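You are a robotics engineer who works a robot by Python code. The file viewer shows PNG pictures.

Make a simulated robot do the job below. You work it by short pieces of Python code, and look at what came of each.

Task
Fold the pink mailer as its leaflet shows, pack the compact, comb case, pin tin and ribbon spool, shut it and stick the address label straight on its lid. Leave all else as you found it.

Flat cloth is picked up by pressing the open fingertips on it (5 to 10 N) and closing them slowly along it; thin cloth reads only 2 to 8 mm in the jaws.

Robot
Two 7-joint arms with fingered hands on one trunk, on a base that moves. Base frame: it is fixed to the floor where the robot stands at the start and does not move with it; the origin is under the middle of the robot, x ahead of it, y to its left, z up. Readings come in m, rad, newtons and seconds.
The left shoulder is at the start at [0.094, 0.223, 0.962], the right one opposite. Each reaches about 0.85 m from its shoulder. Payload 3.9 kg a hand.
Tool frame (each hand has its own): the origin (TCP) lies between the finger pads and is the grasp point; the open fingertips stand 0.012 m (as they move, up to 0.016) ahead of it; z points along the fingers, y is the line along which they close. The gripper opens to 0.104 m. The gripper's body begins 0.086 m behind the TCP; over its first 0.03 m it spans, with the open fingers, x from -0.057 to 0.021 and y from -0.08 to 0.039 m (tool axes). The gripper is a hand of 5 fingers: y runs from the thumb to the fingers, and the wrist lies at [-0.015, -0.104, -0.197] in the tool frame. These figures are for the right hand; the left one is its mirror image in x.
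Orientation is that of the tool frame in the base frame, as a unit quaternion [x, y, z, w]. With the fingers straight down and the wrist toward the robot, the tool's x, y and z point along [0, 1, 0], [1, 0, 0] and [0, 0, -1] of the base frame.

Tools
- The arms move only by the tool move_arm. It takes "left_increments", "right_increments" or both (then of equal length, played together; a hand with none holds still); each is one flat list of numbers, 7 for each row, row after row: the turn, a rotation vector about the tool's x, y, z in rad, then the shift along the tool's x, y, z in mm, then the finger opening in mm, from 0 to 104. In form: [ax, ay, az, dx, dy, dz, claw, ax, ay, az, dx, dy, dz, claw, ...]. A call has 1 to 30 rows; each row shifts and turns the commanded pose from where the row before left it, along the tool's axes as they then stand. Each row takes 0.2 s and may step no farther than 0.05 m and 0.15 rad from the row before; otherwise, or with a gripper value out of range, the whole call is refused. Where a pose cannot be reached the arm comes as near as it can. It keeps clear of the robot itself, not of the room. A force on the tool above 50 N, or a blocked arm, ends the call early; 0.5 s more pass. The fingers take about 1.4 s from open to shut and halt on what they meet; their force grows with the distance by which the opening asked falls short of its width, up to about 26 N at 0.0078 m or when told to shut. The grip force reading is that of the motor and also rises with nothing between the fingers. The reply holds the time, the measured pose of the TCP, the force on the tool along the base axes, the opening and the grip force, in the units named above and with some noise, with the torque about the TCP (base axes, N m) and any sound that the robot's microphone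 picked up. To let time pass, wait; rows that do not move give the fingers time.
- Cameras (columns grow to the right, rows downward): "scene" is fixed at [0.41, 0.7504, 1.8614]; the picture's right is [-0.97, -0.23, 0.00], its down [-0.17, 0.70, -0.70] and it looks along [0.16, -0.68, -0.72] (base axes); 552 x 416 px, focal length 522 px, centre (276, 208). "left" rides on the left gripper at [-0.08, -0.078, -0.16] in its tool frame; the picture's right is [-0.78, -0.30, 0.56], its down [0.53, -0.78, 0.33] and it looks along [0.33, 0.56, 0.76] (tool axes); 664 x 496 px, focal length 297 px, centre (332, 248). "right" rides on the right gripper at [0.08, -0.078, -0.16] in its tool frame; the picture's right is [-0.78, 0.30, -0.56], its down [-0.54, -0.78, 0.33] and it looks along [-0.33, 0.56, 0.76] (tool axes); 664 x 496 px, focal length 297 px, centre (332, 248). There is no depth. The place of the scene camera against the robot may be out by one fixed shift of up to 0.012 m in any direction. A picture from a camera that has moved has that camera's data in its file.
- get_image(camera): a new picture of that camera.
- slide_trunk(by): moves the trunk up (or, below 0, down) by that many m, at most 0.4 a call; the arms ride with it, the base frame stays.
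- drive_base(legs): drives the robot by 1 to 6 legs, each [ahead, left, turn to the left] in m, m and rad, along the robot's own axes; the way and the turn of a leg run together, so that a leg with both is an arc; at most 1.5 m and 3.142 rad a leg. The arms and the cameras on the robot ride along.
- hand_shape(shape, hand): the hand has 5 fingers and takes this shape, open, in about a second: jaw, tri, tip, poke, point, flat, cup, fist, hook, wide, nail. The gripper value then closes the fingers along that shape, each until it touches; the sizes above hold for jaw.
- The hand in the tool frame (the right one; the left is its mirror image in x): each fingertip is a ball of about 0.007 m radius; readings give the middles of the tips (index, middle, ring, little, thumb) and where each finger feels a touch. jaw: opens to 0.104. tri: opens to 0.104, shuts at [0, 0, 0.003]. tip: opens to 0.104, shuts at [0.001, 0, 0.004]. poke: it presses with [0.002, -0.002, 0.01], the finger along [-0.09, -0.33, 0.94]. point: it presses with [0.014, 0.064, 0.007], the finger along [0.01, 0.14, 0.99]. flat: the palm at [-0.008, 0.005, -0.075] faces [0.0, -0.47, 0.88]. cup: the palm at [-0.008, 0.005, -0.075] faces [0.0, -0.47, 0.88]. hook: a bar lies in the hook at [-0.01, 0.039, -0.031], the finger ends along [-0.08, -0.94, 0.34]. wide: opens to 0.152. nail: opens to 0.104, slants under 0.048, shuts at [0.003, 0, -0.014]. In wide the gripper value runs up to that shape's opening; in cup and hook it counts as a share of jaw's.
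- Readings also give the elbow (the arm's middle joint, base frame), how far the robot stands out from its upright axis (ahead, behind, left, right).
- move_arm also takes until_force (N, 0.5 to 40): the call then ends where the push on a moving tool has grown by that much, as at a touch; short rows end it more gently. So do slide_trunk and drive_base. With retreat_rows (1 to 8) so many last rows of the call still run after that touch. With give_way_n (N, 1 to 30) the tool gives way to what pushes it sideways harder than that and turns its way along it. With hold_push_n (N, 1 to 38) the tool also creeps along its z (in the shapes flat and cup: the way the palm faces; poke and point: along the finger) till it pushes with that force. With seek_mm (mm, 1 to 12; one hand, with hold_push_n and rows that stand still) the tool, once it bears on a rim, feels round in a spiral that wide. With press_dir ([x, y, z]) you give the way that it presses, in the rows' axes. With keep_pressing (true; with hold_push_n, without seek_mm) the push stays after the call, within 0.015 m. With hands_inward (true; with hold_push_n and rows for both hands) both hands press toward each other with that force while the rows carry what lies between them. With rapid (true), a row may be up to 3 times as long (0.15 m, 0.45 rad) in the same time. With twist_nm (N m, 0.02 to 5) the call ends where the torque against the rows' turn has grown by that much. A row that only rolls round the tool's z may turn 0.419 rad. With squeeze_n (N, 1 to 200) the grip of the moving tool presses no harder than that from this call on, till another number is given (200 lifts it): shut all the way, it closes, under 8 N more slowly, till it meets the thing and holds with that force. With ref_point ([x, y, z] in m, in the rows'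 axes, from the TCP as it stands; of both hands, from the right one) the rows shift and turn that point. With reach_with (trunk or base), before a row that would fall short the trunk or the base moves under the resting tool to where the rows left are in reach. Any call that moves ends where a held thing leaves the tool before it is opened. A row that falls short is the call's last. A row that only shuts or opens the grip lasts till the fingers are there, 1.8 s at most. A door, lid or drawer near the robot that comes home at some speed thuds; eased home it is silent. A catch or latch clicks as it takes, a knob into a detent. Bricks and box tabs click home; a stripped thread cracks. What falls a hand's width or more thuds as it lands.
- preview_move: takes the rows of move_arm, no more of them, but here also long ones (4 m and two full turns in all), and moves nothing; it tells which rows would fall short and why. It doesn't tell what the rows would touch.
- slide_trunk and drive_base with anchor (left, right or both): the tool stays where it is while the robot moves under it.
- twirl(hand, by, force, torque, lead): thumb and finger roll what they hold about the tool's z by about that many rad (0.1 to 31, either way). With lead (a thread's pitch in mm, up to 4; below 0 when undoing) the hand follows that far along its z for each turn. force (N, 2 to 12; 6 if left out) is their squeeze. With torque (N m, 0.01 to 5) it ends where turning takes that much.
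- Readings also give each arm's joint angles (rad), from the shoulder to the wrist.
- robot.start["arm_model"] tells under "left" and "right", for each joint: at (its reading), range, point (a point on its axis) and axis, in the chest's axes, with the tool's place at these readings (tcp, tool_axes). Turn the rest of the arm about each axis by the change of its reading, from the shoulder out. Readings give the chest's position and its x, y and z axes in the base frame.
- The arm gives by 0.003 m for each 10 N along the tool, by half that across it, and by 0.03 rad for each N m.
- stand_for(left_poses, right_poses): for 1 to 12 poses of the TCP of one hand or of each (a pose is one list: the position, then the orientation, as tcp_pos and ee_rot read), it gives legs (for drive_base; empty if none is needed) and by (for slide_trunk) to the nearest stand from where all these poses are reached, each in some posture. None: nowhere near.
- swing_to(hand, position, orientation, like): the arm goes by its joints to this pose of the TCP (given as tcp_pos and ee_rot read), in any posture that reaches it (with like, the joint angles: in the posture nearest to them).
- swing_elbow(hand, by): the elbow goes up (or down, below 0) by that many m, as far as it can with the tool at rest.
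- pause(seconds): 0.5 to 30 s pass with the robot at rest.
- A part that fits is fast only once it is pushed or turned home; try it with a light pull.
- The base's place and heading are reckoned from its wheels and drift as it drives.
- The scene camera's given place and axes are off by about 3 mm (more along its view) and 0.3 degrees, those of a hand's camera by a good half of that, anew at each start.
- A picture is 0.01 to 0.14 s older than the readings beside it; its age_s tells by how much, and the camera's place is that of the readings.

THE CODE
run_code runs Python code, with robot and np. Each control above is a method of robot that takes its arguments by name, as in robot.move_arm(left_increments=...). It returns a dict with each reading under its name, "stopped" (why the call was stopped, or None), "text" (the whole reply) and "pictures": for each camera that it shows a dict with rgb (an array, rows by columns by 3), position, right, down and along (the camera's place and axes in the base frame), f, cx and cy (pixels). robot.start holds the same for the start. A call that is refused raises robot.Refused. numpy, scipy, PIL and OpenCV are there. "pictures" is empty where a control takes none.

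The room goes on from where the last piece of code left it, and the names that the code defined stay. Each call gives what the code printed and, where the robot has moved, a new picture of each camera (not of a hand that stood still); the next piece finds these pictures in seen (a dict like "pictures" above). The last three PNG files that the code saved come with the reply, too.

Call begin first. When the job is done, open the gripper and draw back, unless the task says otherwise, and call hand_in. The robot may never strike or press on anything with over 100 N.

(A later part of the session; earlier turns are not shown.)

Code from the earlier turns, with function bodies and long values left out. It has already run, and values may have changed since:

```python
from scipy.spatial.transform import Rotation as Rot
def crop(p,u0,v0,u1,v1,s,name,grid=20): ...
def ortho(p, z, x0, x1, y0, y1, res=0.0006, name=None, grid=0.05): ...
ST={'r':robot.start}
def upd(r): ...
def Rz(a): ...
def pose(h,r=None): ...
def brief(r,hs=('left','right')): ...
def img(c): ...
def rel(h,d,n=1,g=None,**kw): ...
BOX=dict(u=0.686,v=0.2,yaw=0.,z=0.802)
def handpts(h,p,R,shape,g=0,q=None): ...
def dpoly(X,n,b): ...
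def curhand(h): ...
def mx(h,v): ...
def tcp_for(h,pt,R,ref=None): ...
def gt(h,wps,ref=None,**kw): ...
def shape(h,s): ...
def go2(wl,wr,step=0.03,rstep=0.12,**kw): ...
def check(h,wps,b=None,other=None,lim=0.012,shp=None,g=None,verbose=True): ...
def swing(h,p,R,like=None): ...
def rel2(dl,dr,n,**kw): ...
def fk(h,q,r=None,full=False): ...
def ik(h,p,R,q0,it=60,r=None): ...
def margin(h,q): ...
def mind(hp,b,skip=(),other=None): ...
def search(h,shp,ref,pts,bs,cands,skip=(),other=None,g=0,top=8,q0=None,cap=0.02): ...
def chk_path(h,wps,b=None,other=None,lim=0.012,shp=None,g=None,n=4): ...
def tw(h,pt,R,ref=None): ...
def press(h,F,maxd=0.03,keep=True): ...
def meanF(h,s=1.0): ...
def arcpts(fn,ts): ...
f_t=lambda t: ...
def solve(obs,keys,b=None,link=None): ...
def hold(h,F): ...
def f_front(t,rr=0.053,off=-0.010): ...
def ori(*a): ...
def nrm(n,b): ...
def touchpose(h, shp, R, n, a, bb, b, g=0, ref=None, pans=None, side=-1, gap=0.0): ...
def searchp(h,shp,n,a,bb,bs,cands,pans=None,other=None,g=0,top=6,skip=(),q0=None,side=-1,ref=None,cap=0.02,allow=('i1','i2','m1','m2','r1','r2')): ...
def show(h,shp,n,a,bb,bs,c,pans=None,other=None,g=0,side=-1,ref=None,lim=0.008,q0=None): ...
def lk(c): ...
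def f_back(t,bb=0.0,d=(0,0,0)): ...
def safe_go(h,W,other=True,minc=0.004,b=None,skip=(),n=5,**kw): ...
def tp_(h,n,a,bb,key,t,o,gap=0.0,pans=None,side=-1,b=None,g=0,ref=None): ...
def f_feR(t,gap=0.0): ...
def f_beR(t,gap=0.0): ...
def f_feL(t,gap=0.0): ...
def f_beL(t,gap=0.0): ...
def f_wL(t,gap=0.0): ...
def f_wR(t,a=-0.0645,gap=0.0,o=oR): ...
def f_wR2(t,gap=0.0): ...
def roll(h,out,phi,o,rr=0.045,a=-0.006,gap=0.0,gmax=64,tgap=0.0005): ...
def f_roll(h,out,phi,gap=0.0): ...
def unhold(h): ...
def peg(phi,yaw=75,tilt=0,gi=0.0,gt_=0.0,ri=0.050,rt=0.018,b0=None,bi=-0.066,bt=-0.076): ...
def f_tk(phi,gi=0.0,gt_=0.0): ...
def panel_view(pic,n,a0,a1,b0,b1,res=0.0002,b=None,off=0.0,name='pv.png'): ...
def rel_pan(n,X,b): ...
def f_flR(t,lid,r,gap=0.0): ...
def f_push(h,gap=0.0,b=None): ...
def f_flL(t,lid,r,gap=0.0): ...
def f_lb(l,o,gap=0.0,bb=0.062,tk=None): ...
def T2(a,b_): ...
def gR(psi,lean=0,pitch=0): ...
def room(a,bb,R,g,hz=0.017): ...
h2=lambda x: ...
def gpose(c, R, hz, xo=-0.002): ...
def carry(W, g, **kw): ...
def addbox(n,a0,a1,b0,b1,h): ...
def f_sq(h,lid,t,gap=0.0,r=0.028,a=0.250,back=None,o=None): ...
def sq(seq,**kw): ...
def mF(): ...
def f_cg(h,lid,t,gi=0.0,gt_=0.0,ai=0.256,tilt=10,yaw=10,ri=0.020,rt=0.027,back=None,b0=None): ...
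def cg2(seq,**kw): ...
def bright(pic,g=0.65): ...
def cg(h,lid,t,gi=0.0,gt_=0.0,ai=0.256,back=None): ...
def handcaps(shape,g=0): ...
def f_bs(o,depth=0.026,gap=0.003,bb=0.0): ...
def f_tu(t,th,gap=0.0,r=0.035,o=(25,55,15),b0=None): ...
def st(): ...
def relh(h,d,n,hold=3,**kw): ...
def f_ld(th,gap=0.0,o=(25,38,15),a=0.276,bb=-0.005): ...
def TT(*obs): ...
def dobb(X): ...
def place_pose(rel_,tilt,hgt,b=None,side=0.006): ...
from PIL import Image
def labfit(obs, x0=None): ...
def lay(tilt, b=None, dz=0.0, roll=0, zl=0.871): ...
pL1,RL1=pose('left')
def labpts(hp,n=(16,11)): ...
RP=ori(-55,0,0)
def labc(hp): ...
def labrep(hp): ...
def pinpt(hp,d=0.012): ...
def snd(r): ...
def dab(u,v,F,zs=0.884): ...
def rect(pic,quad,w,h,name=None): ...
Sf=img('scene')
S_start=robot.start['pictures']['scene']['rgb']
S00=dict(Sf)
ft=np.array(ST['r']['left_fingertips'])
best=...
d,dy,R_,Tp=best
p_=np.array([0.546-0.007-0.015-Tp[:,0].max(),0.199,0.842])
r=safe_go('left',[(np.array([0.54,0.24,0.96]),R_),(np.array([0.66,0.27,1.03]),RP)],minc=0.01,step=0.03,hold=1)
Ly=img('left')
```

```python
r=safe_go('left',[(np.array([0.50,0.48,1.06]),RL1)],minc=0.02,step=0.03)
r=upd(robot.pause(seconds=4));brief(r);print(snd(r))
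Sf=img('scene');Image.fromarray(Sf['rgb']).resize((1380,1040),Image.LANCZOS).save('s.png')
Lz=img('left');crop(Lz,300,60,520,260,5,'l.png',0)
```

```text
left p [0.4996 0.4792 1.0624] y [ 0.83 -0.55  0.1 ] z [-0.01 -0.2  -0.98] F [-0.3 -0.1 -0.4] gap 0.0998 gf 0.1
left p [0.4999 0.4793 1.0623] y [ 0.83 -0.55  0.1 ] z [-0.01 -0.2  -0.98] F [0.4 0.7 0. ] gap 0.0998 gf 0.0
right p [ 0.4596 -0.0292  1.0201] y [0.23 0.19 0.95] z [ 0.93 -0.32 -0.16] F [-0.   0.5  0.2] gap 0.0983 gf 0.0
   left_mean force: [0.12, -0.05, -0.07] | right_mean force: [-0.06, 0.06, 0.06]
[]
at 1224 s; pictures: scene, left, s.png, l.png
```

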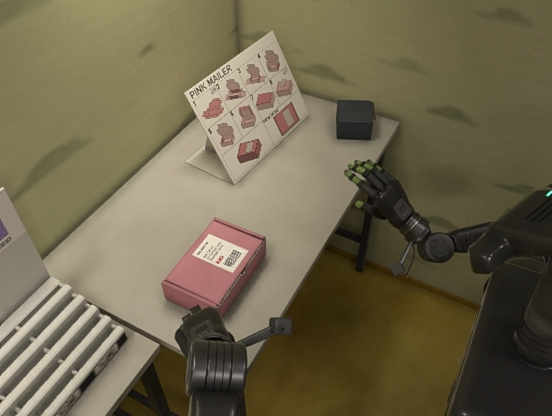

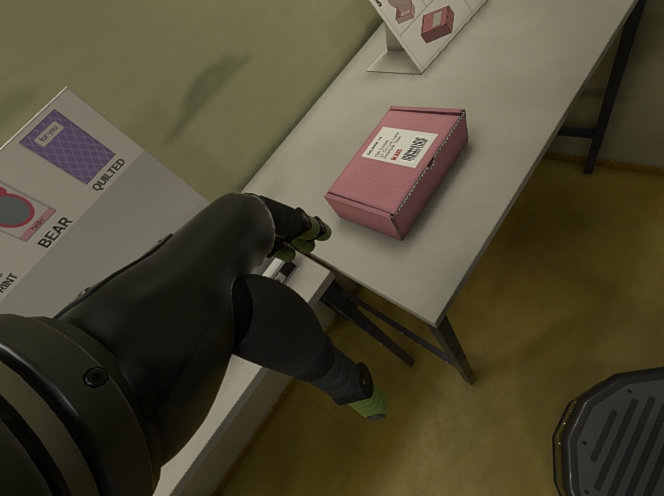

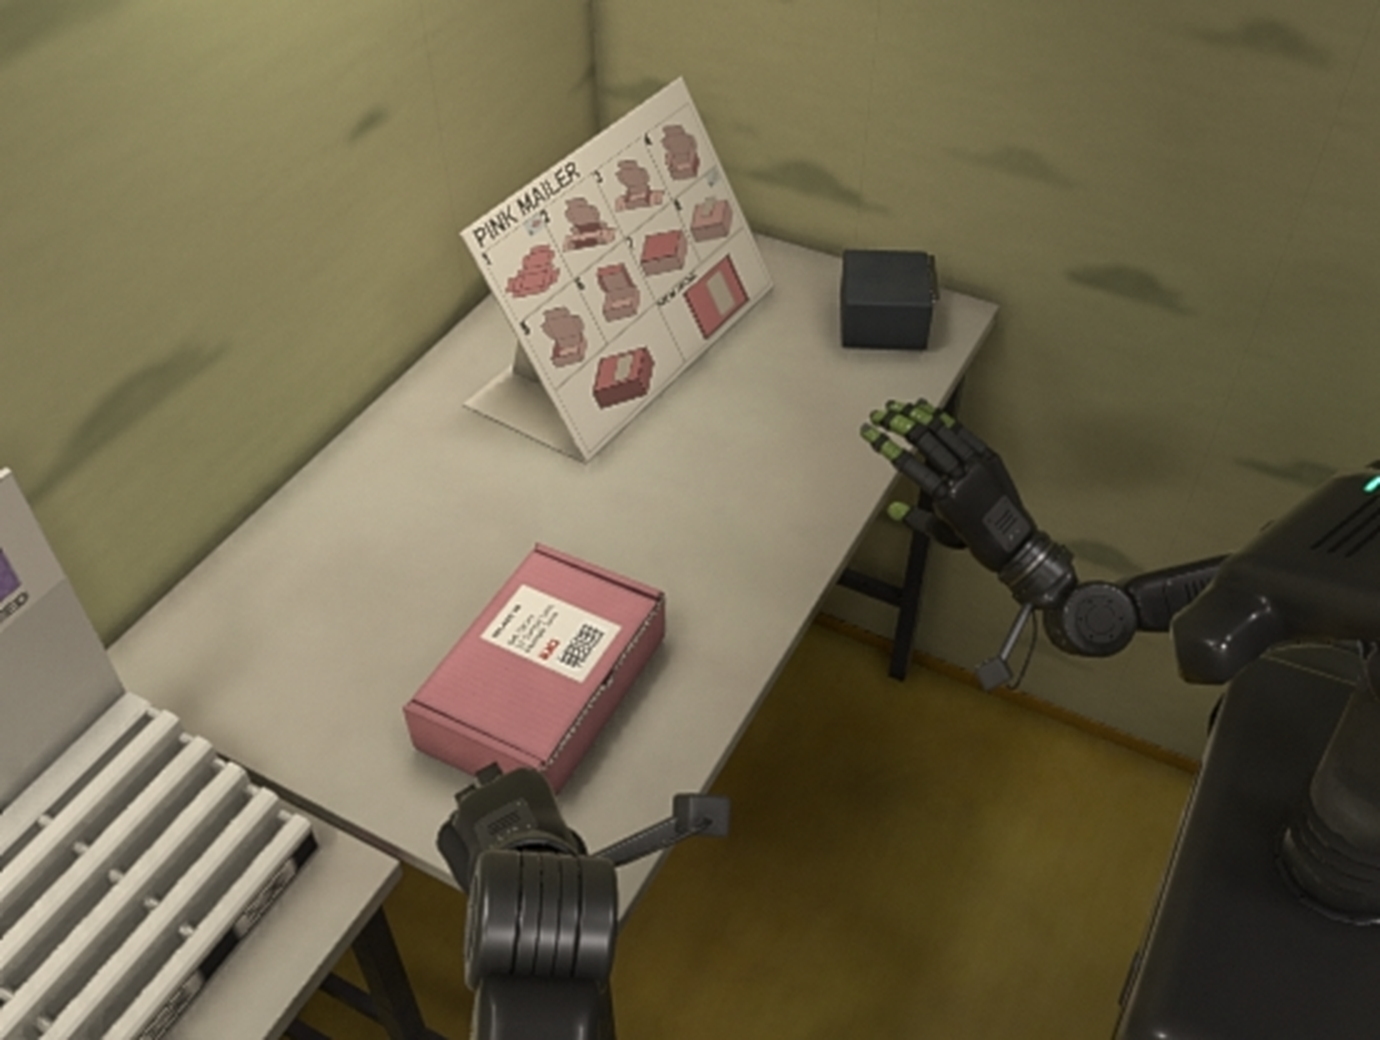

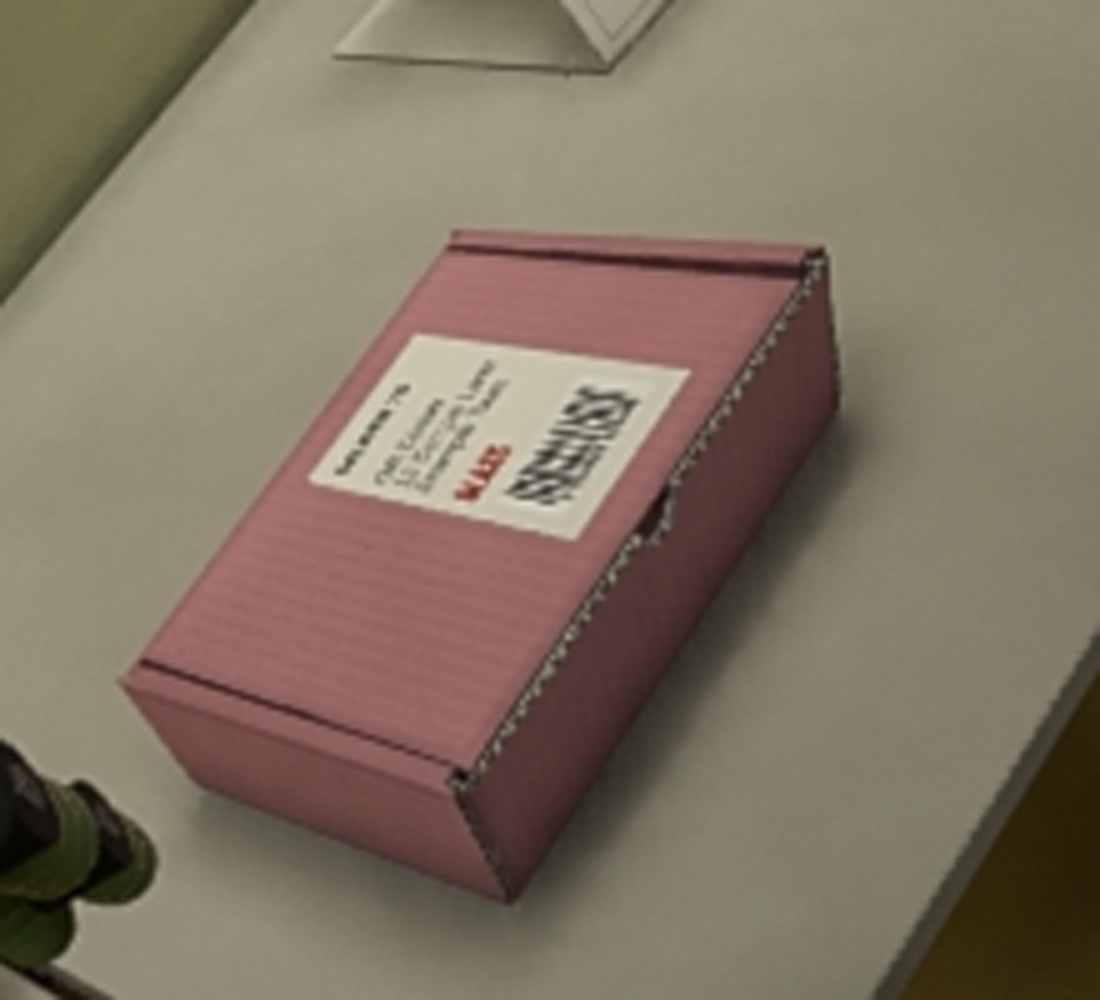

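Request:
hand_in()

```text
Handed in.
```

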